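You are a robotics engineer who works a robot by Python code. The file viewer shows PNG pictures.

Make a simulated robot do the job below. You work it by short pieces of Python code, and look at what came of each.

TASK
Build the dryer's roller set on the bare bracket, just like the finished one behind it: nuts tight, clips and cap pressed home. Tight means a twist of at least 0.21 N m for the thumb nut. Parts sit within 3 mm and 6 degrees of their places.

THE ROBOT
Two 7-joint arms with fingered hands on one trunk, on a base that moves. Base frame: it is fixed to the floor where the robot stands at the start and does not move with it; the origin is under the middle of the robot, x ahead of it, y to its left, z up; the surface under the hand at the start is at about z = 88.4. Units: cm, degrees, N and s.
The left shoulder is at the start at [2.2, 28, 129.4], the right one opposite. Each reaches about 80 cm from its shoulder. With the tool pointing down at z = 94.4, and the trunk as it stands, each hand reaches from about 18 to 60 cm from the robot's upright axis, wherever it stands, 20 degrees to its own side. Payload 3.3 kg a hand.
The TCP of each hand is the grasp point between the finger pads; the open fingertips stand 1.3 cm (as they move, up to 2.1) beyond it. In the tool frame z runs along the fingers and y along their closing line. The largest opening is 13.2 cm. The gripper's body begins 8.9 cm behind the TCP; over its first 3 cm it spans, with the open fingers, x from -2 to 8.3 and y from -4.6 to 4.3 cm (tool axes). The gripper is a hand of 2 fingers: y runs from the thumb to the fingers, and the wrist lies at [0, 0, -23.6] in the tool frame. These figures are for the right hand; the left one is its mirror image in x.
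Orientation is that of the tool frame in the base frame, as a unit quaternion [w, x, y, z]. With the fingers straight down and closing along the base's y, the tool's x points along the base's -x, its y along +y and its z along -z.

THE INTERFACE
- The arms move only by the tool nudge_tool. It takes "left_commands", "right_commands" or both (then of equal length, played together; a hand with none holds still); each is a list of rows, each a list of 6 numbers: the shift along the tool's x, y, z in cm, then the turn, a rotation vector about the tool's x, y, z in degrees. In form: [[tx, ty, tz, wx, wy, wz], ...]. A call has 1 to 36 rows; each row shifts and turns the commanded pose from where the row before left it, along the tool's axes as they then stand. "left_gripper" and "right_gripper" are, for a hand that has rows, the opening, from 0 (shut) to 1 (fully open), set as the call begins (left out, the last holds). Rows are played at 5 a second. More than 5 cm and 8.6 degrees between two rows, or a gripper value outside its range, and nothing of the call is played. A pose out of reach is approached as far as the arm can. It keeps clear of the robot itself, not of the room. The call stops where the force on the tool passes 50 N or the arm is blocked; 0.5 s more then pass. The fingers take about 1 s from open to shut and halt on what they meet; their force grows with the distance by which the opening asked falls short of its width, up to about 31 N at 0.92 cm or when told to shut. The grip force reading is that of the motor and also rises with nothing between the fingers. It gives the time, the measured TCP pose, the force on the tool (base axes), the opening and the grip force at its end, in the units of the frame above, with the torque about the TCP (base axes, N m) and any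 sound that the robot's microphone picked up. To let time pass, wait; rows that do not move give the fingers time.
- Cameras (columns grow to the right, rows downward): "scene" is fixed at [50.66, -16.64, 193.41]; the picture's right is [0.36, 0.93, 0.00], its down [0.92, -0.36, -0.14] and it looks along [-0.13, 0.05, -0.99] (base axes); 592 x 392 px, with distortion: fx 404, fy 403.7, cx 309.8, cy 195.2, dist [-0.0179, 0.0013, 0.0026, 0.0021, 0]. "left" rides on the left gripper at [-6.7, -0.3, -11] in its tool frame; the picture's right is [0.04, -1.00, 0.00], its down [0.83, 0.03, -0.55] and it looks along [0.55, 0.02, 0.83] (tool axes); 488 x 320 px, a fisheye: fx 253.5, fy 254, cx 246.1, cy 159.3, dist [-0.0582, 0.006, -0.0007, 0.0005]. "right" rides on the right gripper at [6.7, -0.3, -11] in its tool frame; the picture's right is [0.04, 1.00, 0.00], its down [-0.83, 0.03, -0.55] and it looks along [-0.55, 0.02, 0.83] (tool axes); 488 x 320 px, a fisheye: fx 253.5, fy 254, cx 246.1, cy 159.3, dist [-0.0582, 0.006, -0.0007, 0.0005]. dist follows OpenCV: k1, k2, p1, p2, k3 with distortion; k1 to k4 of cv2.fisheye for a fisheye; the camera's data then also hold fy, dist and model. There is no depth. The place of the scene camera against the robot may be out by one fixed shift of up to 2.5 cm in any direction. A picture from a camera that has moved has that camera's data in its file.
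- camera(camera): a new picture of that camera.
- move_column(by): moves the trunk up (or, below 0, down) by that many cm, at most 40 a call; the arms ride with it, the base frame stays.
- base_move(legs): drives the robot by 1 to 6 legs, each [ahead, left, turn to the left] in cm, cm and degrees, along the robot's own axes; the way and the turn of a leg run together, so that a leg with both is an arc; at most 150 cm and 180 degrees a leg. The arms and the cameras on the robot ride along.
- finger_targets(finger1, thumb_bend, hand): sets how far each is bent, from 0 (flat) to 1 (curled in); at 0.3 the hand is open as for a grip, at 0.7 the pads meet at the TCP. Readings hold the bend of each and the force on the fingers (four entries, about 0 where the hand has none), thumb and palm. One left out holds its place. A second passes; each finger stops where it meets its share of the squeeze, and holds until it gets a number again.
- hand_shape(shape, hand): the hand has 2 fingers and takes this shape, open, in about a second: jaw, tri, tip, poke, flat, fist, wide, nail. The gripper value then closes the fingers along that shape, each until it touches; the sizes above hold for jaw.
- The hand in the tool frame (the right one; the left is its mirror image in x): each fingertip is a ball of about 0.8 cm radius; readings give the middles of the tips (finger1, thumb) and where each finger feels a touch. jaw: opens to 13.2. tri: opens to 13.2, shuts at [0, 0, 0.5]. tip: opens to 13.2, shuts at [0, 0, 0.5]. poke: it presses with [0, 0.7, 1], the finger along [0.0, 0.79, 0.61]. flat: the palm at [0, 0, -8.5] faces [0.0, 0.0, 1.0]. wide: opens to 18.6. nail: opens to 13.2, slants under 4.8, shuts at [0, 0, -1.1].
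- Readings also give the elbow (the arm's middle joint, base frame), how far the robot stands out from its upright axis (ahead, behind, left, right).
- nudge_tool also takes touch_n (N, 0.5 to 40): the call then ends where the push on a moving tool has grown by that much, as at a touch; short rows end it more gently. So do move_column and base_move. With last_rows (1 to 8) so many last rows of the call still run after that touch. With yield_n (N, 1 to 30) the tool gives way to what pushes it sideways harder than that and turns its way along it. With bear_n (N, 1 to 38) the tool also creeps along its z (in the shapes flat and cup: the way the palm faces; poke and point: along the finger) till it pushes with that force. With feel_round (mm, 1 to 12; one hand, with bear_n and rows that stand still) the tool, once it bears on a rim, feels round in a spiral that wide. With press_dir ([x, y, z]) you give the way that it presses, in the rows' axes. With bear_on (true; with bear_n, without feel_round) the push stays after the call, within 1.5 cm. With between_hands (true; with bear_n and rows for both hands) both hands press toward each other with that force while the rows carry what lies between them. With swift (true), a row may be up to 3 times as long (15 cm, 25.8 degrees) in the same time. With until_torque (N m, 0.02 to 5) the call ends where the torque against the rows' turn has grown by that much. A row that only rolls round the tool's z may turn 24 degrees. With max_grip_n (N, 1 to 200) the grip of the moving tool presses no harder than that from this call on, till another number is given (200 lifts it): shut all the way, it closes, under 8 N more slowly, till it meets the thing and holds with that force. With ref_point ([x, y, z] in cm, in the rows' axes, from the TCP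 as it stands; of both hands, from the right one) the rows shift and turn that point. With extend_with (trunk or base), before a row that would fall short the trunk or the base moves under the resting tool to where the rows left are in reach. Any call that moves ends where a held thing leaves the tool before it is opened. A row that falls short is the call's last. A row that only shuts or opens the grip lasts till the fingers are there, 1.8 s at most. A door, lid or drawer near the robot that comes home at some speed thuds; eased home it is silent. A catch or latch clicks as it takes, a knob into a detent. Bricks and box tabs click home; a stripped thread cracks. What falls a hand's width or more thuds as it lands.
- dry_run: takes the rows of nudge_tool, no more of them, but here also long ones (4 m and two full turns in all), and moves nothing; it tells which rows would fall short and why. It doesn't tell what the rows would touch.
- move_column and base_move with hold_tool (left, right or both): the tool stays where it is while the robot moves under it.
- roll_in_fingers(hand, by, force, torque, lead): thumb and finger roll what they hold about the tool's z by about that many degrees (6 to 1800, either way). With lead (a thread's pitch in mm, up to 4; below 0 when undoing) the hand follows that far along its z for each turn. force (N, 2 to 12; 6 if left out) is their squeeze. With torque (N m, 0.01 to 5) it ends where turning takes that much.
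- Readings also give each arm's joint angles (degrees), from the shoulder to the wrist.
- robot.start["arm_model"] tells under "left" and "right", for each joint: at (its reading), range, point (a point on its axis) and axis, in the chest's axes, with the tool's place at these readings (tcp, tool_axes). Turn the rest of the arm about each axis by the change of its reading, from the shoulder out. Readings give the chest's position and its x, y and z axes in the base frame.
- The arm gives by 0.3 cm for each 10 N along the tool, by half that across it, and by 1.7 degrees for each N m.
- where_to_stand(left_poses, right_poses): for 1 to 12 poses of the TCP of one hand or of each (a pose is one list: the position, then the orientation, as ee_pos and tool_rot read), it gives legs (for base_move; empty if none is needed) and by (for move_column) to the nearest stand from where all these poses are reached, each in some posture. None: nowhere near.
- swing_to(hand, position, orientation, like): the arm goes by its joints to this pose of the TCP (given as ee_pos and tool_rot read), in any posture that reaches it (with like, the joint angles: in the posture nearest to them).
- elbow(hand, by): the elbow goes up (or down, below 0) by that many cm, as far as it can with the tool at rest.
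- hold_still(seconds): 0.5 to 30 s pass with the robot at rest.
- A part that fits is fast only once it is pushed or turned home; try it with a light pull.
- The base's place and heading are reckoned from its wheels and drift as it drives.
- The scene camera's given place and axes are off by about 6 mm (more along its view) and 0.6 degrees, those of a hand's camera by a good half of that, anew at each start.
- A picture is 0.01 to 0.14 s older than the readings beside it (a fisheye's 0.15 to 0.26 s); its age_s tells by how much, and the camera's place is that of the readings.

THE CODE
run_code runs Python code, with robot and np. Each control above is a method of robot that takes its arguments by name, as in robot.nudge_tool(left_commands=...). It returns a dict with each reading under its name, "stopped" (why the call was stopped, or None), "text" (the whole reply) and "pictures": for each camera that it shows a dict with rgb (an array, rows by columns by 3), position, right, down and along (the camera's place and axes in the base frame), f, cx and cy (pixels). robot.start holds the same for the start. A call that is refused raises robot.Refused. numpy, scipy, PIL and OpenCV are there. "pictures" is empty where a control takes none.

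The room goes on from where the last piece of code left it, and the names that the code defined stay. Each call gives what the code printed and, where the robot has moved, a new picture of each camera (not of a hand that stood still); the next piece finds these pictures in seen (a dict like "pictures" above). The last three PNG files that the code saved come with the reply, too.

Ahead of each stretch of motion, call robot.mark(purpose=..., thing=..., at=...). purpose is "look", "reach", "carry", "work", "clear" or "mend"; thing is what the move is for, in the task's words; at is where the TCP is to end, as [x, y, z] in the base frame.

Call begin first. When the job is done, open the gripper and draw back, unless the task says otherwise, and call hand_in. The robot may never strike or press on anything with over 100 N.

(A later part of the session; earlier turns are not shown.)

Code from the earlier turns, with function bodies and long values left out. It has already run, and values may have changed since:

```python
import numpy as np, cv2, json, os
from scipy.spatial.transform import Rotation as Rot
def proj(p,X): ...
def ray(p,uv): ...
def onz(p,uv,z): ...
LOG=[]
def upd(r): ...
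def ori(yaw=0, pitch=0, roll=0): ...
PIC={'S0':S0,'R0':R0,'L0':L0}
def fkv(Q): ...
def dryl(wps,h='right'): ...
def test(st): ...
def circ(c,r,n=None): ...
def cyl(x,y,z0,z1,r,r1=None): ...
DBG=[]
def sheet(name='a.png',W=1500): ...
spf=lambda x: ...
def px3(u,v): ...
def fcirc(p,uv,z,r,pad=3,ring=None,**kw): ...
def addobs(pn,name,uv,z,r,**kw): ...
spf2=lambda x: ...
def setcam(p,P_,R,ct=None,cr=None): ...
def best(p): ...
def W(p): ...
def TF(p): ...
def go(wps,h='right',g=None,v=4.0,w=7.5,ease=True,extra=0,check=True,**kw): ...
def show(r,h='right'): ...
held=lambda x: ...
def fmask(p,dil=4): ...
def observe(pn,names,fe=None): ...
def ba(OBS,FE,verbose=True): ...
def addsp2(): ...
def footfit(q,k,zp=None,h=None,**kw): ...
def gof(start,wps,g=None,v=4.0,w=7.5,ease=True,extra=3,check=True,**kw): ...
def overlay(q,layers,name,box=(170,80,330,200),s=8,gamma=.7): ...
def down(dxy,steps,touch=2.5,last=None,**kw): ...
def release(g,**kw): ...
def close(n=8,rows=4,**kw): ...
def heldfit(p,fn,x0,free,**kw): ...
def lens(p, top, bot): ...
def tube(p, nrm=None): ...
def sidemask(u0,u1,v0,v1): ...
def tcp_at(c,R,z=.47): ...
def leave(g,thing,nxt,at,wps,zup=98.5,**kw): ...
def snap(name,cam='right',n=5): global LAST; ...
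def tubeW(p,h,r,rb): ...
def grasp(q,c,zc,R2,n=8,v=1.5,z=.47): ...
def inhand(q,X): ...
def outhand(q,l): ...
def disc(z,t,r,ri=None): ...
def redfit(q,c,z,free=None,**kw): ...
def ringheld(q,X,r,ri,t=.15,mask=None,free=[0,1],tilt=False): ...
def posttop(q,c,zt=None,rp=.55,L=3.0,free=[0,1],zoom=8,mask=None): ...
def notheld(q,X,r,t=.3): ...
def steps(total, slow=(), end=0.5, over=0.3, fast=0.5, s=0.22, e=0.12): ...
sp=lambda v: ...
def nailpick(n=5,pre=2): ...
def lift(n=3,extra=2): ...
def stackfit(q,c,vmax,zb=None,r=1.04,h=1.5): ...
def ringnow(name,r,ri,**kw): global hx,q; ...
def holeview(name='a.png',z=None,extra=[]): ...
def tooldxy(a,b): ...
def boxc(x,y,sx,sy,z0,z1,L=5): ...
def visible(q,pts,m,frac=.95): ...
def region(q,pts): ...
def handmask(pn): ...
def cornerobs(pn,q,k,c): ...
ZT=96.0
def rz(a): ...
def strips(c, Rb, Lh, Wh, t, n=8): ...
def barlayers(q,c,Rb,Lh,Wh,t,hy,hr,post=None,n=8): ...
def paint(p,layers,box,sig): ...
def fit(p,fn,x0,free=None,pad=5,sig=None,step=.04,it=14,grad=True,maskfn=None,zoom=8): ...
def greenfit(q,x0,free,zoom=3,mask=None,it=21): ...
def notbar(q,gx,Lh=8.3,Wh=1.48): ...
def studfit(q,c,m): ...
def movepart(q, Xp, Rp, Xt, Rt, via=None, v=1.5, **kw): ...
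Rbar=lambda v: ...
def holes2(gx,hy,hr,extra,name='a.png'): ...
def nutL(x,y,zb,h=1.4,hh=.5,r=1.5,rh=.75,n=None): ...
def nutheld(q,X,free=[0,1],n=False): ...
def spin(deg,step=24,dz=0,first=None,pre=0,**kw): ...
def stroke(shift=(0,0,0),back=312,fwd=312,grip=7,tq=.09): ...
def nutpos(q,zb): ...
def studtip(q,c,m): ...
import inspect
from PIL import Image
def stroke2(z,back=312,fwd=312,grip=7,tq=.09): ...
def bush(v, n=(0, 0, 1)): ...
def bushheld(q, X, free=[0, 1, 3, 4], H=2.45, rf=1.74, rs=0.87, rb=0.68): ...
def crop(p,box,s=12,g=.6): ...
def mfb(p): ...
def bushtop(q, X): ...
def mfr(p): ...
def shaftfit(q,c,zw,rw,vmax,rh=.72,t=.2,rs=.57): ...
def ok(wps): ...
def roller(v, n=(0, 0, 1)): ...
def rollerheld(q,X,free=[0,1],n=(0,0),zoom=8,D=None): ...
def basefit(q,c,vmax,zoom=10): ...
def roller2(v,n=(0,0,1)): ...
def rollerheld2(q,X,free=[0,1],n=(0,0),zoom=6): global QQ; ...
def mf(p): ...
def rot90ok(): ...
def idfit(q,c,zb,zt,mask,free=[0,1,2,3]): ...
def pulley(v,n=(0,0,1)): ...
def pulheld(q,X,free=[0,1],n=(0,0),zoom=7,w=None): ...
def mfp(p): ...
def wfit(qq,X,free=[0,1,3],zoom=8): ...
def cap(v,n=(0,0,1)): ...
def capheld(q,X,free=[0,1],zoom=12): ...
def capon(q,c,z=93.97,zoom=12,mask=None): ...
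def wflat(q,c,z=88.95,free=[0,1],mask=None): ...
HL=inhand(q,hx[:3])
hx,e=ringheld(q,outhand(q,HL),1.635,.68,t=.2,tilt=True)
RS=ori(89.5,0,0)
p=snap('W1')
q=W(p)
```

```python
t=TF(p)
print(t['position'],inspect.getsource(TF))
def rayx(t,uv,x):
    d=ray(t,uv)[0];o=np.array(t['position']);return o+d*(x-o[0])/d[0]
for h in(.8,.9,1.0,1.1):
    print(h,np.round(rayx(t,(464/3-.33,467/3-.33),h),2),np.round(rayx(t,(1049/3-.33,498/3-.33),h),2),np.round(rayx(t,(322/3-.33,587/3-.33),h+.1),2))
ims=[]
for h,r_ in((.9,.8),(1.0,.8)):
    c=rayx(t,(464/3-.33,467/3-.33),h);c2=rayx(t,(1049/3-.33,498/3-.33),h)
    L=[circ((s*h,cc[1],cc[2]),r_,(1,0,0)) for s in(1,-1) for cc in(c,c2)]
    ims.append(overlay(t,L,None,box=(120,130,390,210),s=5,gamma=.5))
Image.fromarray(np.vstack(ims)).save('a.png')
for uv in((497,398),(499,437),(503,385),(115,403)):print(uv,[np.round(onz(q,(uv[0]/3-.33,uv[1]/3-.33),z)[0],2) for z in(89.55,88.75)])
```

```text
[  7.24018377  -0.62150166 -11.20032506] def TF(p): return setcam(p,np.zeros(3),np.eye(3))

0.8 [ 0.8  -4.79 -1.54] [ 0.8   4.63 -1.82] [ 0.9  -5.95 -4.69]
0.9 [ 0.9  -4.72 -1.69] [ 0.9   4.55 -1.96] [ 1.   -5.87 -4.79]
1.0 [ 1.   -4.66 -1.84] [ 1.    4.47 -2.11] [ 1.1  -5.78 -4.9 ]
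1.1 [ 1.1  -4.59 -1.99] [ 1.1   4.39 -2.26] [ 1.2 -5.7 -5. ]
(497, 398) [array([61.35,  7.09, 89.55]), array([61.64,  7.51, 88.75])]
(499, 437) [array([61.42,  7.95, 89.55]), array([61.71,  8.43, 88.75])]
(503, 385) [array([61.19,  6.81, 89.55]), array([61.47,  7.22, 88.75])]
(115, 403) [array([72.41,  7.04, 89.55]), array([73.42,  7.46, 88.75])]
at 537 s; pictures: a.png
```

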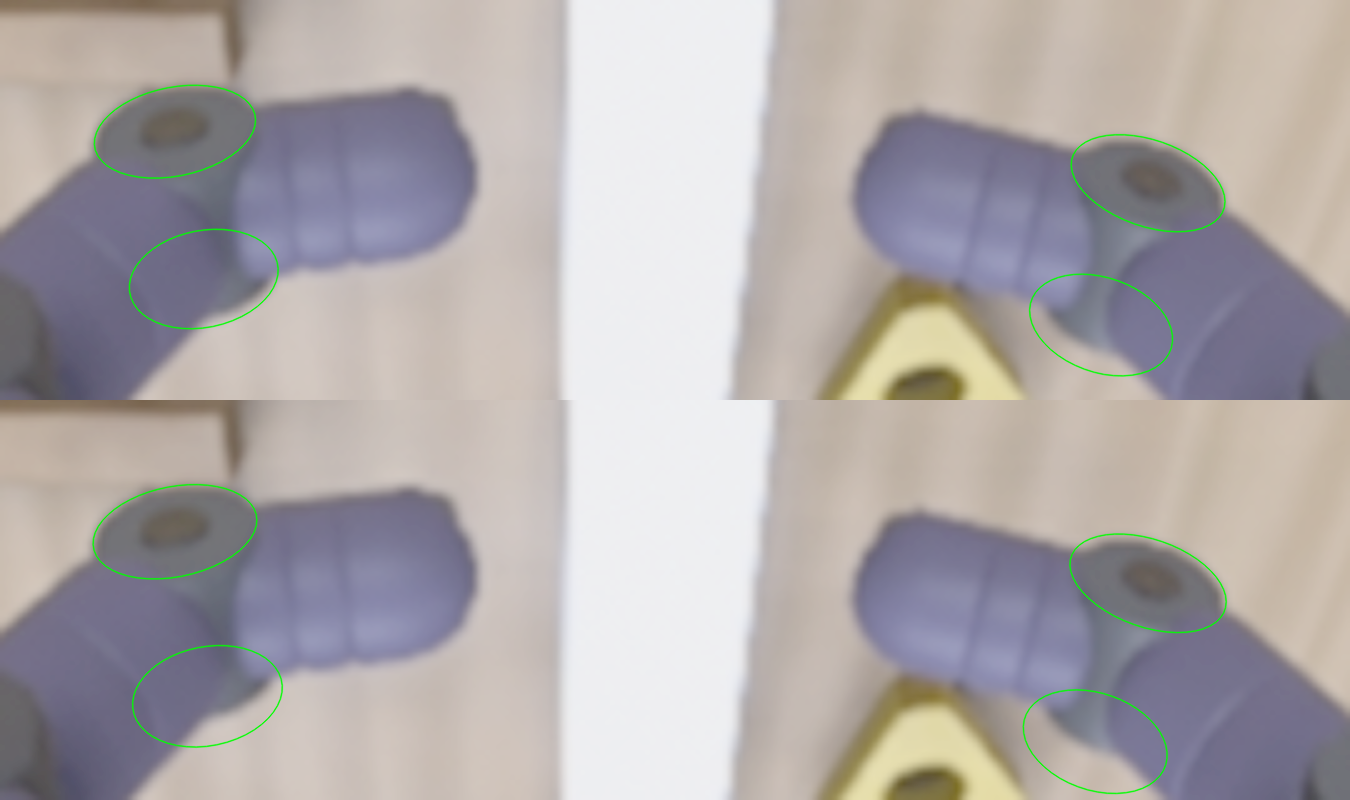

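```python
SD=dict(Lh=12.85,Wh=1.25,t=.25,hy=11.49,hr=.66)
def straplayers(q,v,D=None):
    D=D or SD;return barlayers(q,np.array(v[:3]),Rbar(v),D['Lh'],D['Wh'],D['t'],D['hy'],D['hr'],None,n=14)
def strapfit(q,x0,free,zoom=3,mask=None,it=24):
    def fn(v):
        L=barlayers(q,np.array(v[:3]),Rbar(v),v[6],v[7],SD['t'],SD['hy'],v[8],None,n=14)
        out=[]
        for pts,i in L:
            l=(pts-np.array(q['position']))@np.array(q['along'])
            if l.min()>1.0 and proj(q,pts)[:,1].max()>-5: out.append((pts,i))
        return out
    return fit(q,fn,x0,free=free,pad=4,it=it,step=[.04,.04,.04,.2,.3,.6,.04,.02,.02],zoom=zoom,maskfn=(lambda p:fmask(p,2)) if mask is None else (lambda p:mask))
# edge-based measure: brightness steps across the strap at many stations
def edges(q,c,yaw,z,ys,Wh=1.25,w=.6):
    Rb=rz(yaw);I=cv2.GaussianBlur(q['rgb'].astype('f4'),(0,0),.5);out=[]
    for y in ys:
        e=[]
        for s in(-1,1):
            u=np.linspace(s*Wh-w,s*Wh+w,61);Pw=np.c_[u,np.full(61,y),np.zeros(61)]@Rb.T+[c[0],c[1],z];uv=proj(q,Pw).astype('f4')
            v=cv2.remap(I,uv[None,:,0],uv[None,:,1],cv2.INTER_CUBIC)[0];g=(v[:,2]-v[:,0]);g=np.gradient(g)*-s
            k=np.argmax(g);m=g>.5*g[k];e.append((u[m]*g[m]).sum()/g[m].sum())
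        out.append([y,(e[0]+e[1])/2,(e[1]-e[0])/2])
    return np.array(out)
E=edges(q,(56.3,7.53),-.47,89.0,np.arange(-7,10.1,1));print(np.round(E,3).T);k=np.polyfit(E[:,0],E[:,1],1);print('slope deg',np.degrees(k[0]),'off',k[1])
DBG.clear()
x,e=fit(q,lambda v:[np.array([[a,b,89.0] for a in(v[0]-1.25,v[0]+1.25) for b in(v[1]-2.2,v[1]+v[3])]),circ((v[0],v[1],89.0),v[2])],[56.39,19.02,.66,1.35],pad=3,it=24,zoom=14,maskfn=lambda p:np.mgrid[:320,:488][0]>245);print(x,e)
sheet('a.png')
```

```text
[[-7.    -6.    -5.    -4.    -3.    -2.    -1.     0.     1.     2.
   3.     4.     5.     6.     7.     8.     9.    10.   ]
 [ 0.041  0.045  0.04   0.039  0.048  0.041  0.036  0.031  0.035  0.042
   0.04   0.023  0.01   0.009 -0.001  0.009  0.035  0.032]
 [ 1.19   1.185  1.189  1.182  1.191  1.201  1.213  1.23   1.254  1.259
   1.26   1.254  1.23   1.246  1.229  1.217  1.197  1.208]]
slope deg -0.1034293179745367 off 0.03359638878630061
[56.437 19.088  0.667  1.317] 22.8
at 537 s; pictures: a.png
```

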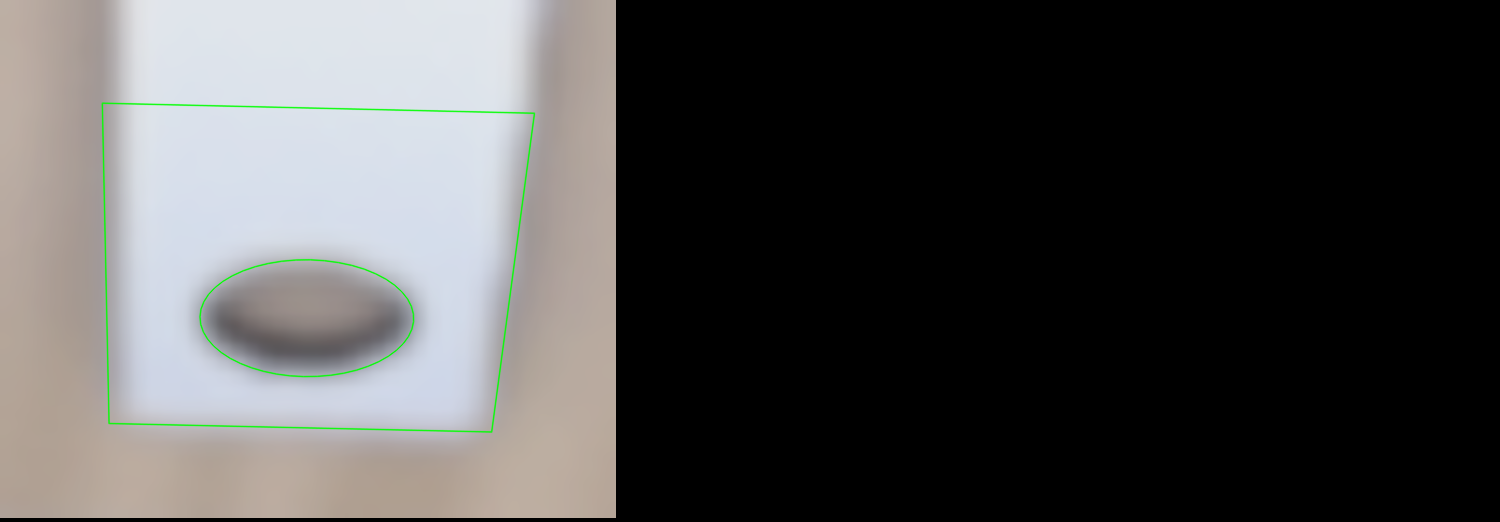

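```python
SD.update(Wh=1.2,Lh=12.8)
P_,R=q['best'];d=np.array([56.30,7.57])-P_[:2]
r=down(d,[.5,.5,.45,.25,.12,.12,.12,.12,.12,.12],touch=2.5,right_gripper=2.9/13.2)
p=snap('W2');q=W(p);print(q['best'][0])
E=edges(q,(56.33,7.56),-.4,89.0,np.r_[-6:-1.5,3:10.1],1.2);k=np.polyfit(E[:,0],E[:,1],1);print('slope deg',np.degrees(k[0]),'off',k[1],E[:,2].mean())
DBG.clear()
x,e=fit(q,lambda v:[np.array([[a,b,89.0] for a in(v[0]-1.2,v[0]+1.2) for b in(v[1]-2.2,v[1]+v[3])]),circ((v[0],v[1],89.0),v[2])],[56.4,19.05,.66,1.32],pad=3,it=24,zoom=14,maskfn=lambda p:np.mgrid[:320,:488][0]>proj(q,np.array([[56.4,17.5,89]]))[0][1]);print(x,e)
DBG.append(crop(p,(130,90,380,220),5,.9));sheet('a.png')
```

```text
t 539.8 stop: stopped in row 10 (right hand): the force on the tool changed by as much as was asked; the commanded pose now lies on the row's line, as far along as the tool got | pos [56.31  7.57 88.51] z [ 0.003 -0.    -1.   ] yaw 89.5 F [-1.1, 0.4, 1.9] w 2.99 gf 0.2 tips [[-0.01, 2.3, -1.15], [0.06, -2.31, -1.19]] touch [[-0.1, 1.86, -0.33], None] q [73.1, 5.8, -114.3, 39.5, -60.1, 7.8, -30.1]
   > stopped in row 10 (right hand): the force on the tool changed by as much as was asked; the commanded pose now lies on the row's line, as far along as the tool got
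[56.29563783  7.53548016 88.54102267]
slope deg -0.06591917889723879 off 0.08425785532216624 1.2172753206126115
[56.501 19.286  0.652  1.351] 11.6
at 540 s; pictures: scene, right, a.png
```

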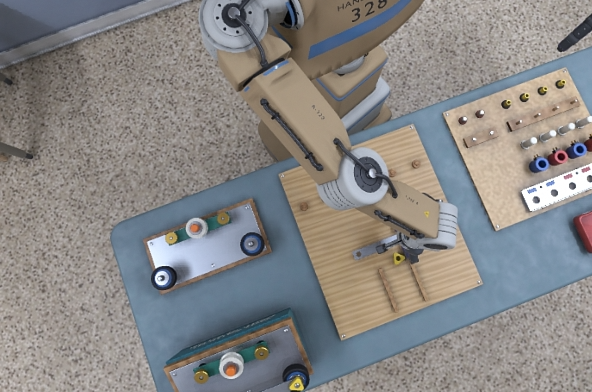

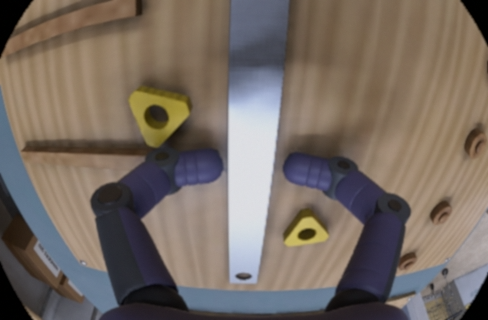

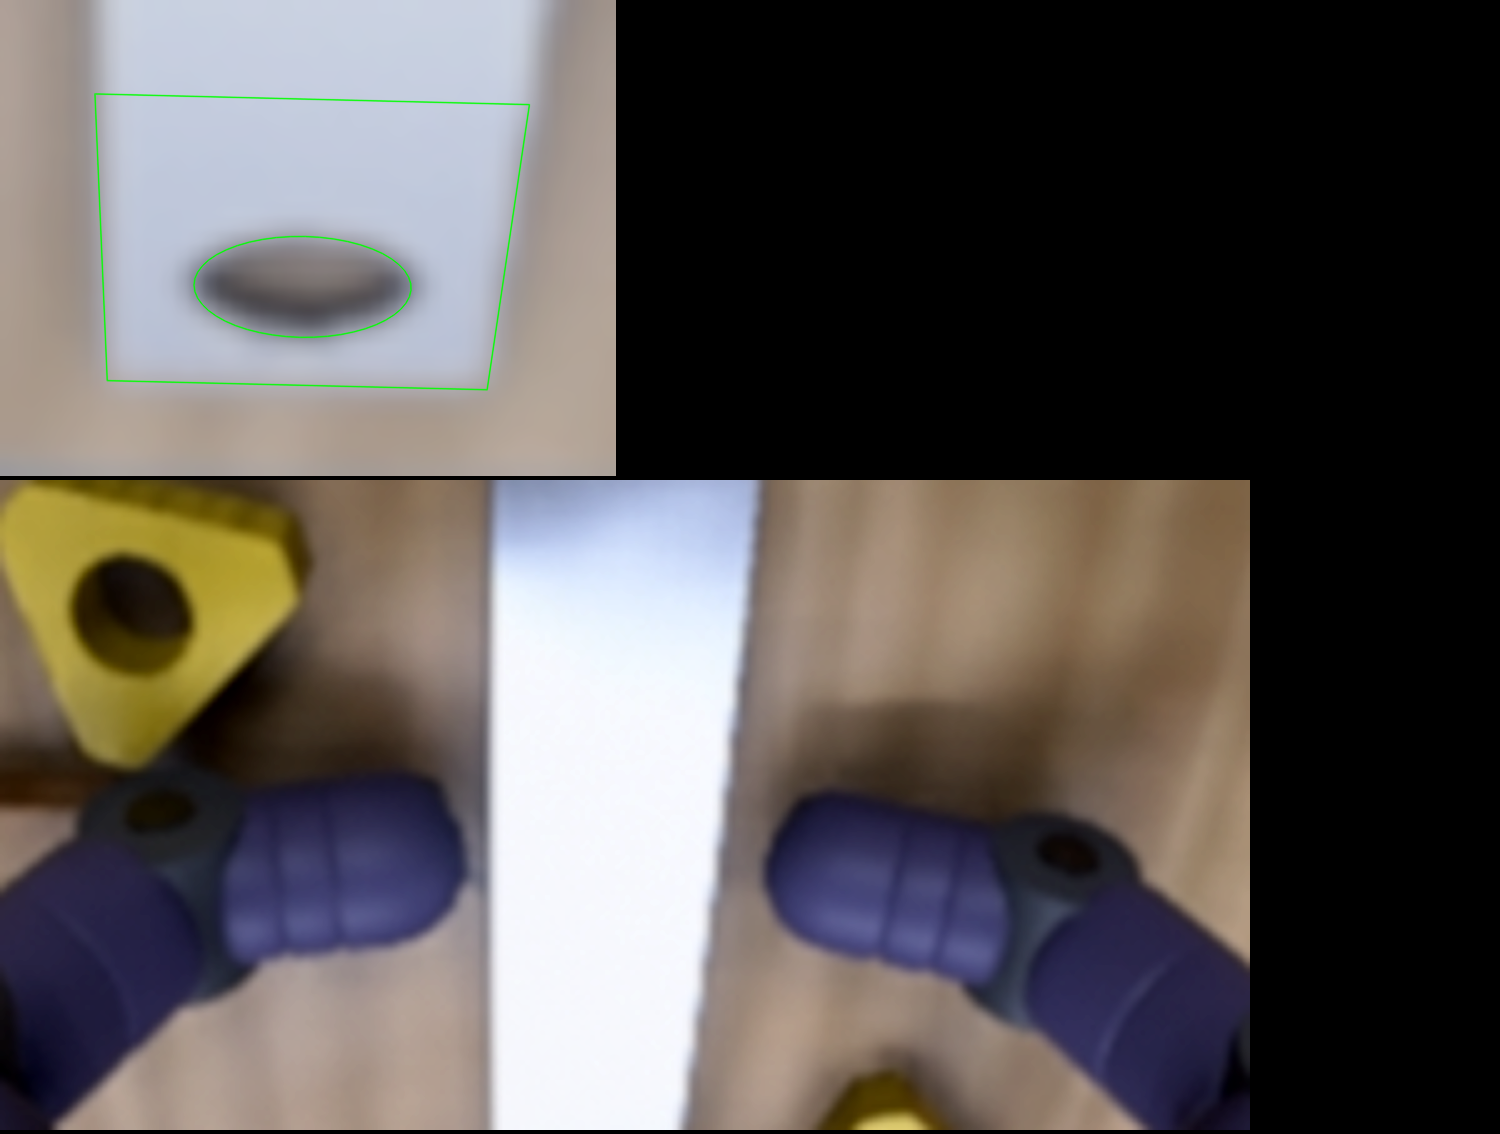

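```python
r=upd(robot.nudge_tool(right_commands=[[-.08,-.05,0,0,0,0],[0]*6],bear_n=3));show(r)
r=nailpick(n=8,pre=0)
r=upd(robot.nudge_tool(right_commands=[[0,0,-.4,0,0,0]]+[[0,0,-.7,0,0,0]]*2+[[0]*6]*2));show(r);print(r['right_wrist_torque'])
p=snap('W3');q=W(p);print(q['best'][0])
Image.fromarray(cv2.resize(p['rgb'],None,fx=3,fy=3,interpolation=cv2.INTER_CUBIC)).save('a.png')
```

```text
t 540.5 stop: None | pos [56.26  7.66 88.53] z [ 0.001 -0.001 -1.   ] yaw 89.4 F [-2.0, -1.6, 3.2] w 2.97 gf 0.0 tips [[0.04, 2.23, -1.11], [0.06, -2.31, -1.19]] touch [[-0.02, 1.81, -0.3], [0.05, -2.29, -0.32]] q [73.0, 5.3, -114.6, 38.4, -60.1, 8.4, -30.4]
t 541.4 stop: None | pos [56.37  7.69 88.46] z [ 0.001 -0.001 -1.   ] yaw 89.5 F [-0.78, -0.18, 2.55] w 2.08 gf 5.1 tips [[0.05, 1.7, -1.15], [0.04, -1.92, -1.13]] touch [[-0.01, 1.21, -0.67], [-0.01, -1.25, -0.7]] q [73.0, 5.2, -114.6, 38.4, -60.0, 8.3, -30.4]
t 542.8 stop: stopped in row 5 (right hand): the held thing left the tool; the commanded pose is now the measured one | pos [56.32  7.72 90.21] z [ 0.003 -0.    -1.   ] yaw 89.5 F [0.14, -0.47, 0.07] w 0.07 gf 0.1 tips [[0.0, 0.66, -1.09], [-0.02, -1.03, -1.14]] touch None q [75.5, 7.9, -112.3, 44.6, -62.3, 6.0, -28.5]
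   > stopped in row 5 (right hand): the held thing left the tool; the commanded pose is now the measured one
[-0.03, 0.03, 0.01]
[56.25273994  7.6871961  90.20692282]
at 543 s; pictures: scene, right, a.png
```

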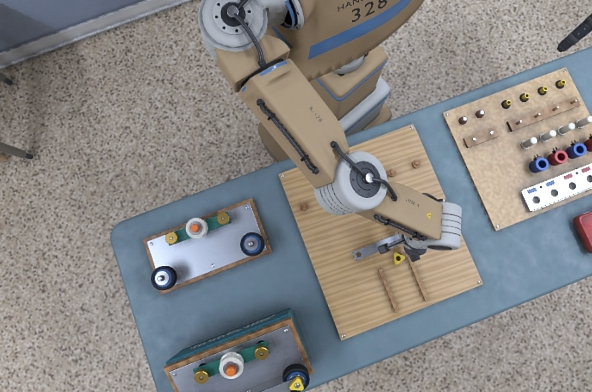

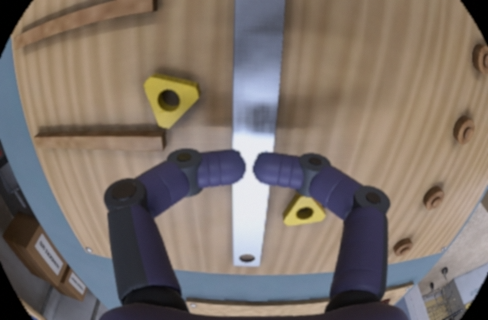

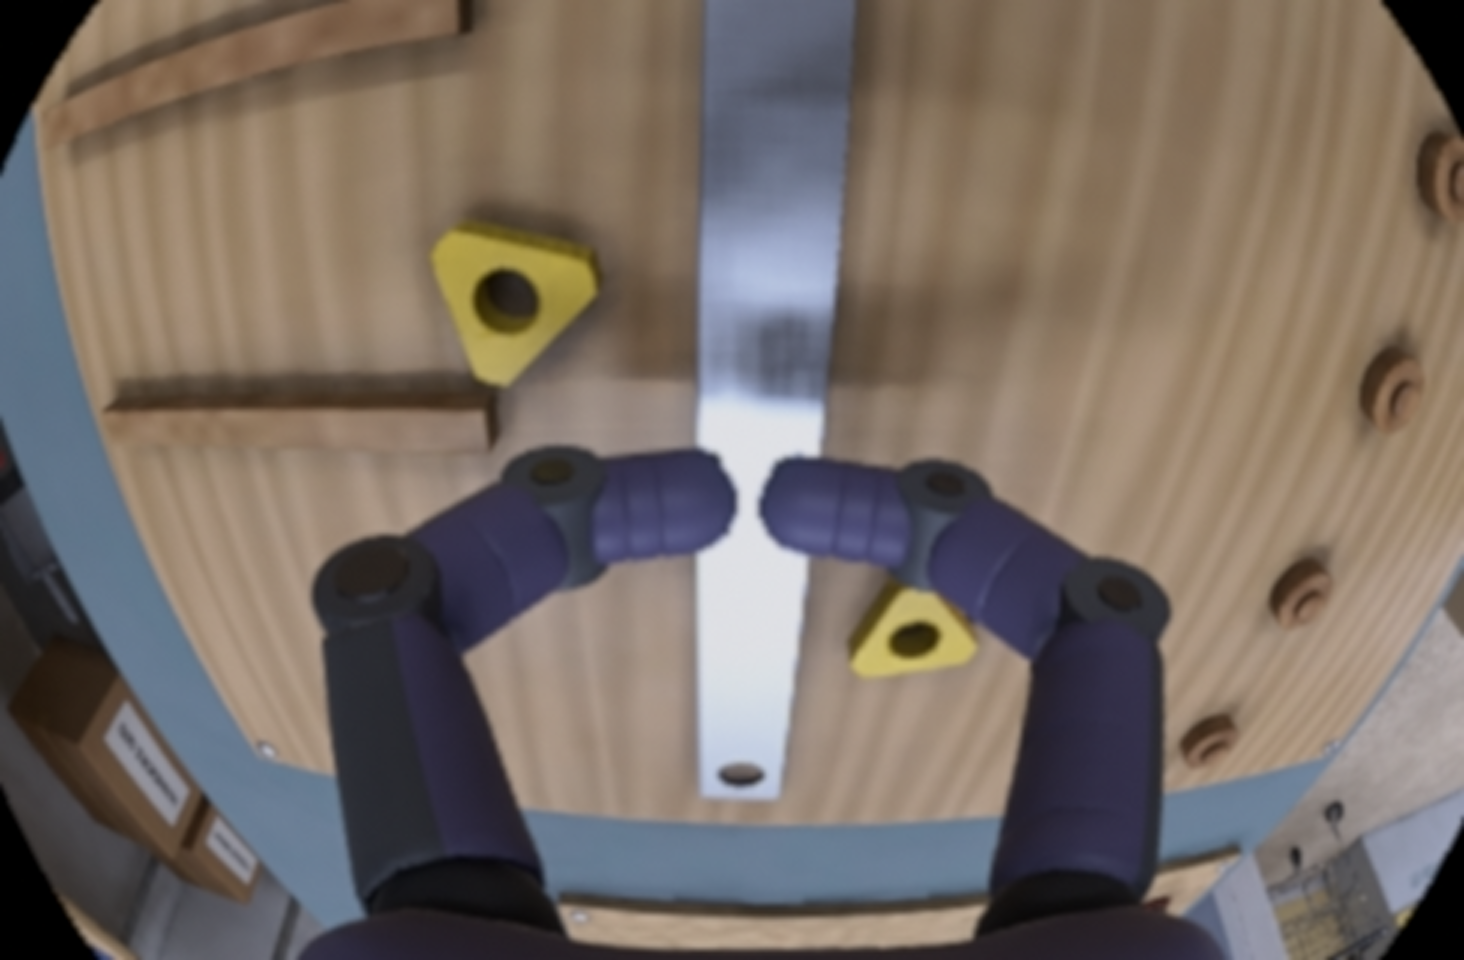

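```python
def strapnow(q,c,yaw,z,ys=np.r_[-6:-1.5,3:10.1]):
    E=edges(q,c,yaw,z,ys,1.2);k=np.polyfit(E[:,0],E[:,1],1);c2=np.array(c)+rz(yaw)[:2,0]*k[1];yaw2=yaw-np.degrees(k[0])
    h=c2+rz(yaw2)[:2,1]*11.49
    x,e=fit(q,lambda v:[np.array([[a,b,0] for a in(-1.21,1.21) for b in(-2.2,1.33)])@rz(yaw2).T+[v[0],v[1],z],circ((v[0],v[1],z),v[2])],[*h,.66],pad=3,it=24,zoom=14,maskfn=lambda p:np.mgrid[:320,:488][0]>proj(q,np.array([[h[0],h[1]-1.5,z]]))[0][1])
    print('centre line',np.round(c2,3),'yaw',round(yaw2,2),'half width',np.round(E[:,2],2),'far hole',x,e);return c2,yaw2,x
DBG.clear();c2,y2,hh=strapnow(q,(56.3,7.6),0,89.05);sheet('a.png')
for l in LOG[-3:]:print(l['right_finger forces'])
```

```text
centre line [56.25  7.6 ] yaw 0.11 half width [1.19 1.19 1.19 1.19 1.19 1.64 1.26 1.26 1.24 1.24 1.26 1.24 1.21] far hole [56.198 18.979  0.649] 15.1
[2.9, 0.0, 0.1, 0.0, 0.4, 0.1]
[2.5, 0.0, 0.0, 0.1, 1.1, 0.0]
[0.1, 0.0, 0.1, 0.0, 0.0, 0.0]
at 543 s; pictures: a.png
```

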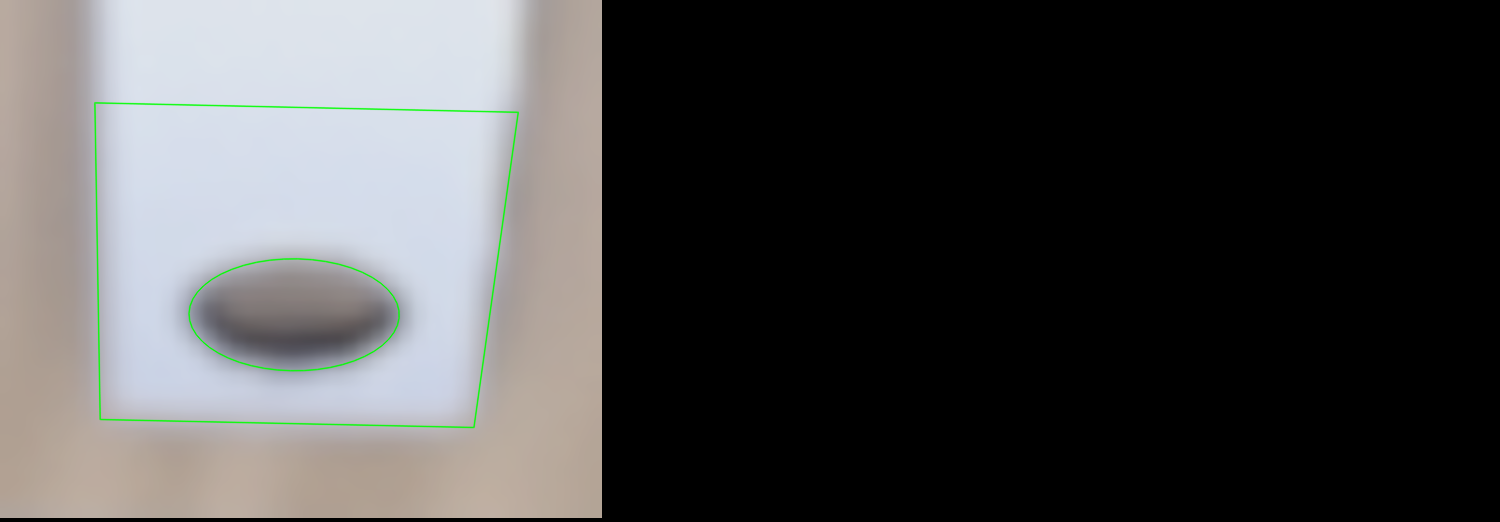

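```python
robot.mark(purpose='mend',thing='long strap',at=[56.23,7.58,88.7])
P_,R=q['best'];d=np.array([56.22,7.6])-P_[:2]
r=upd(robot.nudge_tool(right_commands=[[0]*6],right_gripper=2.9/13.2))
r=down(d,[.45,.45,.35,.2,.1,.1,.1,.1,.1,.1],touch=2.2)
z0=W(snap('W4'))['best'][0][2];print(z0)
r=upd(robot.nudge_tool(right_commands=[[0,0,-.16,0,0,0],[0]*6]));show(r)
q=W(snap('W5'));print(q['best'][0])
r=close(14,rows=6);print(r['right_finger forces'])
p=snap('W6');q=W(p);print(q['best'][0])
DBG.clear();DBG.append(crop(p,(150,110,350,210),7,.9));sheet('a.png')
```

```text
t 546.8 stop: stopped in row 9 (right hand): the force on the tool changed by as much as was asked; the commanded pose now lies on the row's line, as far along as the tool got | pos [56.24  7.39 88.5 ] z [ 0.003 -0.    -1.   ] yaw 89.5 F [-1.4, -0.8, -0.5] w 2.81 gf 0.1 tips [[0.04, 2.2, -1.08], [-0.03, -2.29, -1.11]] touch [[-0.06, 1.68, -0.3], None] q [73.2, 6.4, -113.7, 40.5, -60.2, 7.0, -30.1]
   > stopped in row 9 (right hand): the force on the tool changed by as much as was asked; the commanded pose now lies on the row's line, as far along as the tool got
88.50363993601982
t 547.4 stop: None | pos [56.36  7.47 88.65] z [ 0.003 -0.    -1.   ] yaw 89.5 F [0.9, 0.2, 0.1] w 2.95 gf 0.0 tips [[0.0, 2.28, -1.14], [-0.03, -2.29, -1.11]] touch None q [73.3, 6.5, -113.6, 40.7, -60.4, 7.0, -30.0]
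[56.26964034  7.416399   88.63149905]
t 549.5 stop: None | pos [56.27  7.5  88.76] z [ 0.003 -0.    -1.   ] yaw 89.5 F [0.55, -0.13, 1.03] w 1.66 gf 13.4 tips [[-0.07, 1.51, -1.15], [-0.05, -1.93, -1.1]] touch [[-0.19, 0.96, -0.44], [0.21, -1.43, -0.43]] q [73.4, 6.8, -113.5, 41.2, -60.4, 6.7, -29.9]
[11.3, 0.0, 0.0, 0.0, 12.9, 0.0]
[56.229601    7.45462499 88.73040762]
at 550 s; pictures: scene, right, a.png
```

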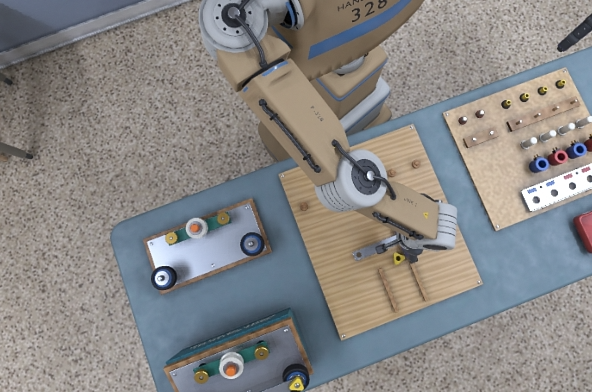

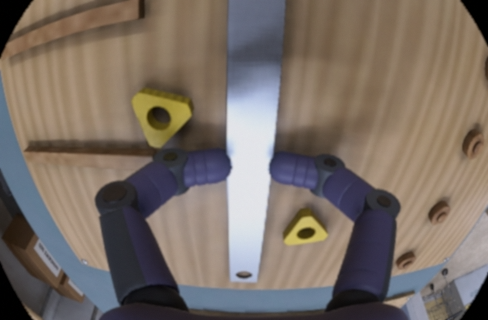

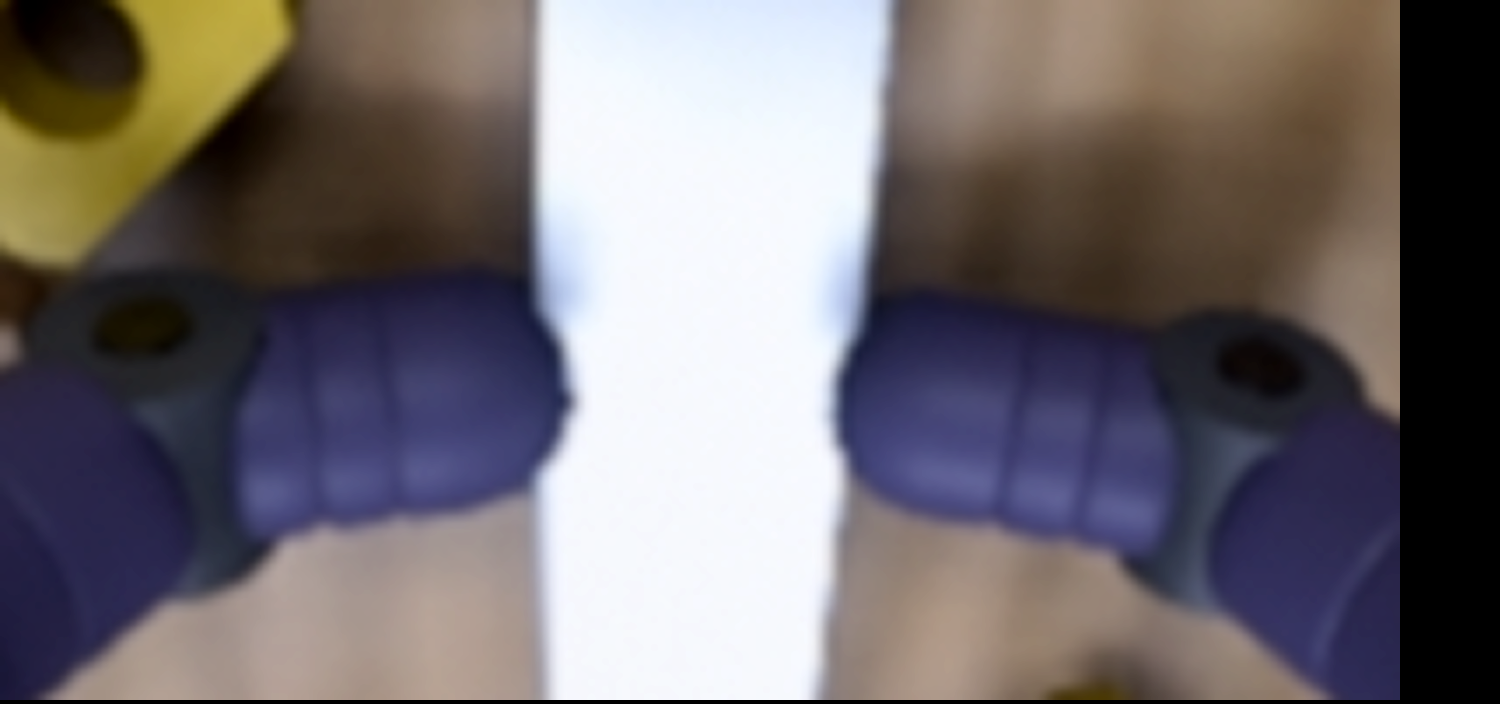

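```python
robot.mark(purpose='carry',thing='long strap',at=[44.0,-39.2,94.2])
r=upd(robot.nudge_tool(right_commands=[[0,0,-s,0,0,0] for s in(.08,.12,.2,.3,.4,.4)]+[[0]*6]*2));show(r);print(r['right_wrist_torque'],r['right_finger forces'])
p=snap('W7');q=W(p);print(q['best'][0])
Image.fromarray(np.hstack([cv2.resize(PIC[k]['rgb'][:,170:330],None,fx=4,fy=4,interpolation=cv2.INTER_CUBIC) for k in('W6','W7')])).save('a.png')
```

```text
t 551.3 stop: None | pos [56.17  7.36 90.14] z [ 0.003 -0.    -1.   ] yaw 89.4 F [-0.12, -0.12, -1.87] w 1.56 gf 13.4 tips [[-0.07, 1.51, -1.15], [-0.05, -1.93, -1.1]] touch [[-0.09, 1.0, -0.31], [0.12, -1.35, -0.31]] q [75.3, 8.8, -111.8, 45.9, -62.3, 5.1, -28.3]
[0.0, 0.02, 0.01] [11.6, 0.0, 0.0, 0.0, 11.7, 0.0]
[56.1421679   7.3761529  90.15937504]
at 551 s; pictures: scene, right, a.png
```

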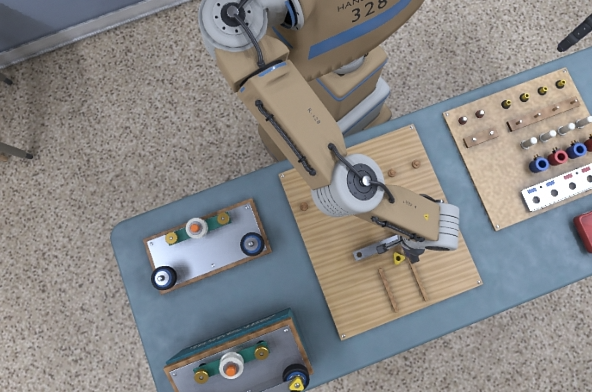

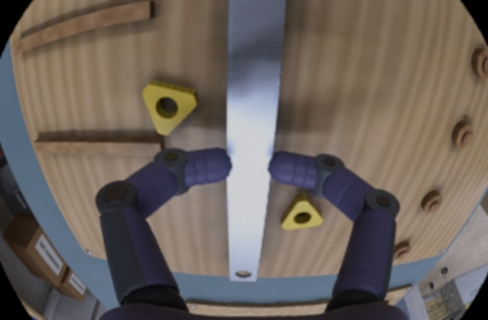

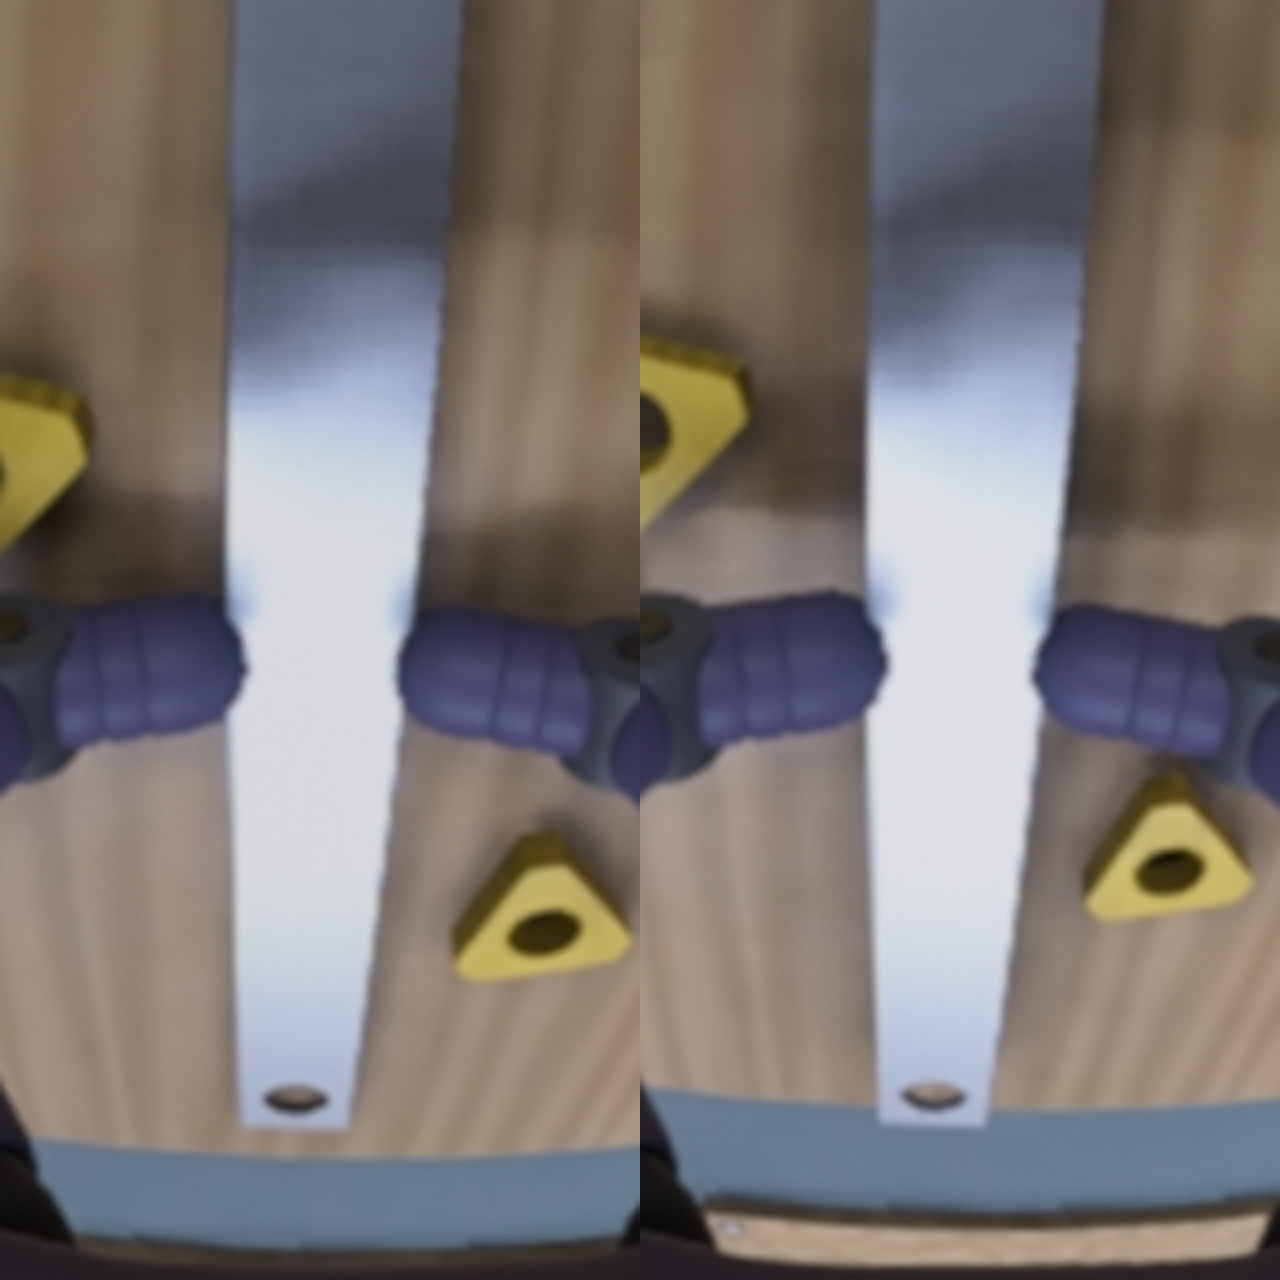

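```python
def strapwidth(p):
    I=p['rgb'].astype('f4');out=[]
    for v in range(5,60,3):
        row=I[v-1:v+2].mean(0);g=np.gradient(row[:,2]-row[:,0]);e=[]
        for s,(a,b) in((1,(215,245)),(-1,(265,300))):
            gg=g[a:b]*s;k=np.argmax(gg);m=np.arange(max(0,k-3),min(len(gg),k+4));w=np.clip(gg[m],0,None);e.append(a+(m*w).sum()/w.sum())
        out.append([e[1]-e[0],(e[0]+e[1])/2])
    return np.round(np.mean(out,0),2)
def farhole(p):
    I=p['rgb'].astype('f4').mean(2)[266:282,232:255];w=np.clip(np.percentile(I,70)-I-12,0,None);w[:,:2]=0;w[:,-2:]=0;w[-2:]=0
    v,u=np.mgrid[266:282,232:255];return np.round([(u*w).sum()/w.sum(),(v*w).sum()/w.sum()],2)
r=upd(robot.hold_still(seconds=2));show(r)
p=snap('W8')
for k in('W2','W5','W6','W7','W8'):print(k,np.round(W(PIC[k])['best'][0],2),strapwidth(PIC[k]),farhole(PIC[k]))
```

```text
t 553.3 stop: None | pos [56.16  7.36 90.13] z [ 0.003 -0.    -1.   ] yaw 89.5 F [-0.1, -0.32, -1.68] w 1.56 gf 14.0 tips [[-0.07, 1.51, -1.15], [-0.05, -1.93, -1.1]] touch [[-0.1, 1.02, -0.28], [0.07, -1.39, -0.31]] q [75.3, 8.8, -111.8, 45.9, -62.3, 5.1, -28.3]
W2 [56.3   7.54 88.54] [ 57.81 257.84] [243.01 276.08]
W5 [56.27  7.42 88.63] [ 57.04 258.2 ] [245.18 275.67]
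W6 [56.23  7.45 88.73] [ 56.63 255.16] [243.37 274.91]
W7 [56.14  7.38 90.16] [ 56.48 255.23] [242.9  274.38]
W8 [56.13  7.37 90.15] [ 56.44 255.21] [242.88 274.35]
at 553 s; pictures: scene
```

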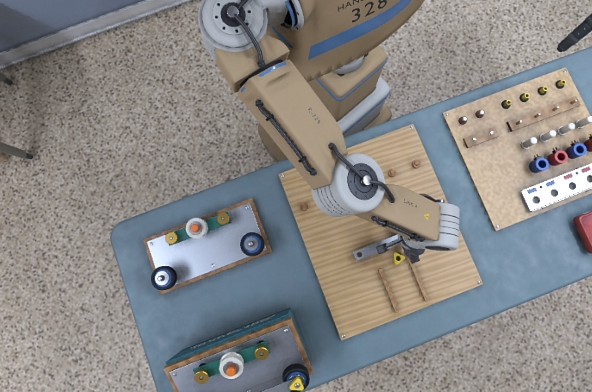

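```python
from scipy.interpolate import CubicSpline
def smooth(start,wps,n):
    P0,R0_=start;Ps=np.array([P0]+[w[0] for w in wps],float);L=np.r_[0,np.cumsum(np.linalg.norm(np.diff(Ps,axis=0),axis=1))]
    # dense polyline, corners rounded
    s=np.linspace(0,L[-1],400);D=np.c_[[np.interp(s,L,Ps[:,i]) for i in range(3)]].T
    for _ in range(250): D[1:-1]=.25*D[:-2]+.5*D[1:-1]+.25*D[2:]
    t=np.linspace(0,1,n+1)[1:];u=t-np.sin(2*np.pi*t)/(2*np.pi)*.85
    rv=Rot.from_matrix(R0_.T@wps[-1][1]).as_rotvec();rows=[];pc,Rc=P0,R0_
    for a in u:
        pn=np.array([np.interp(a*L[-1],s,D[:,i]) for i in range(3)]);Rn=R0_@Rot.from_rotvec(rv*a).as_matrix()
        rows.append([float(v) for v in np.r_[Rc.T@(pn-pc),np.degrees(Rot.from_matrix(Rc.T@Rn).as_rotvec())]]);pc,Rc=pn,Rn
    return rows
q=W(PIC['W8']);P_,R=q['best'];zs=P_[2]+.31
DBG.clear();c2,y2,hh=strapnow(q,(56.3,7.4),-.4,zs,ys=np.r_[-6:-1.5,3:8.1])
hole=np.array([hh[0],hh[1],zs]);HH=inhand(q,hole);print('far hole in hand',HH)
Rt=rz(-.75-y2)@R;T=np.array([44.15,-27.72,ZT+1.3])-Rt@HH;print(T)
rows=smooth((P_,R),[(P_+[-.5,-1,4],Rt),([52.5,-5,98.3],Rt),([T[0]+.6,T[1]+5,98.2],Rt),(T,Rt)],26)
print(np.round(np.linalg.norm(np.array(rows)[:,:3],axis=1),2));print(robot.dry_run(right_commands=rows)['text'][:100])
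```

```text
centre line [56.33  7.4 ] yaw -0.18 half width [1.19 1.18 1.18 1.19 1.25 1.26 1.26 1.25 1.24 1.19 1.2 ] far hole [56.354 19.025  0.647] 16.0
far hole in hand [-11.655852    -0.12648242  -0.30717649]
[ 43.81168303 -39.3715528   96.99      ]
[0.32 0.42 0.6  0.86 1.13 1.42 1.92 2.41 2.8  3.13 3.37 3.6  3.7  3.7
 3.61 3.42 3.14 2.8  2.42 2.   1.59 1.22 0.88 0.61 0.42 0.32]
every row is in reach
right fingertips at the last pose, as now bent (base frame): [[42.3, -39.3, 98
at 553 s; pictures: scene
```

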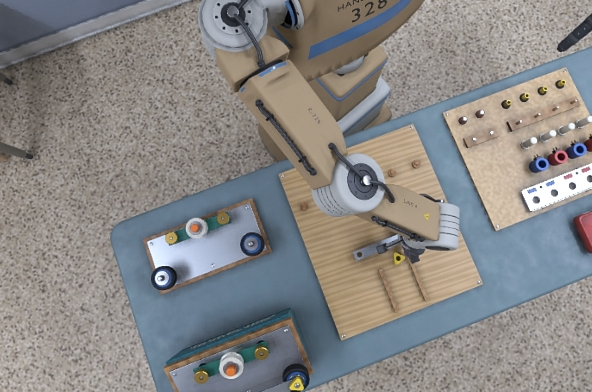

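```python
r=upd(robot.nudge_tool(right_commands=rows+[[0]*6]*2));show(r)
p=snap('W9');q=W(p);print(q['best'][0],T,strapwidth(p),farhole(p))
Image.fromarray(cv2.resize(p['rgb'],None,fx=3,fy=3,interpolation=cv2.INTER_CUBIC)).save('a.png')
```

```text
t 559.6 stop: None | pos [ 43.92 -39.31  96.91] z [ 0.003  0.003 -1.   ] yaw 89.0 F [-0.12, 0.26, -1.84] w 1.38 gf 13.9 tips [[-0.04, 1.65, -0.99], [0.0, -1.79, -1.04]] touch [[0.01, 1.15, -0.18], [-0.06, -1.3, -0.36]] q [76.8, 95.6, -106.3, 92.4, -60.1, 0.1, -72.5]
[ 43.88243494 -39.30951935  96.89267416] [ 43.81168303 -39.3715528   96.99      ] [ 66.65 250.21] [243.25 273.06]
at 560 s; pictures: scene, right, a.png
```

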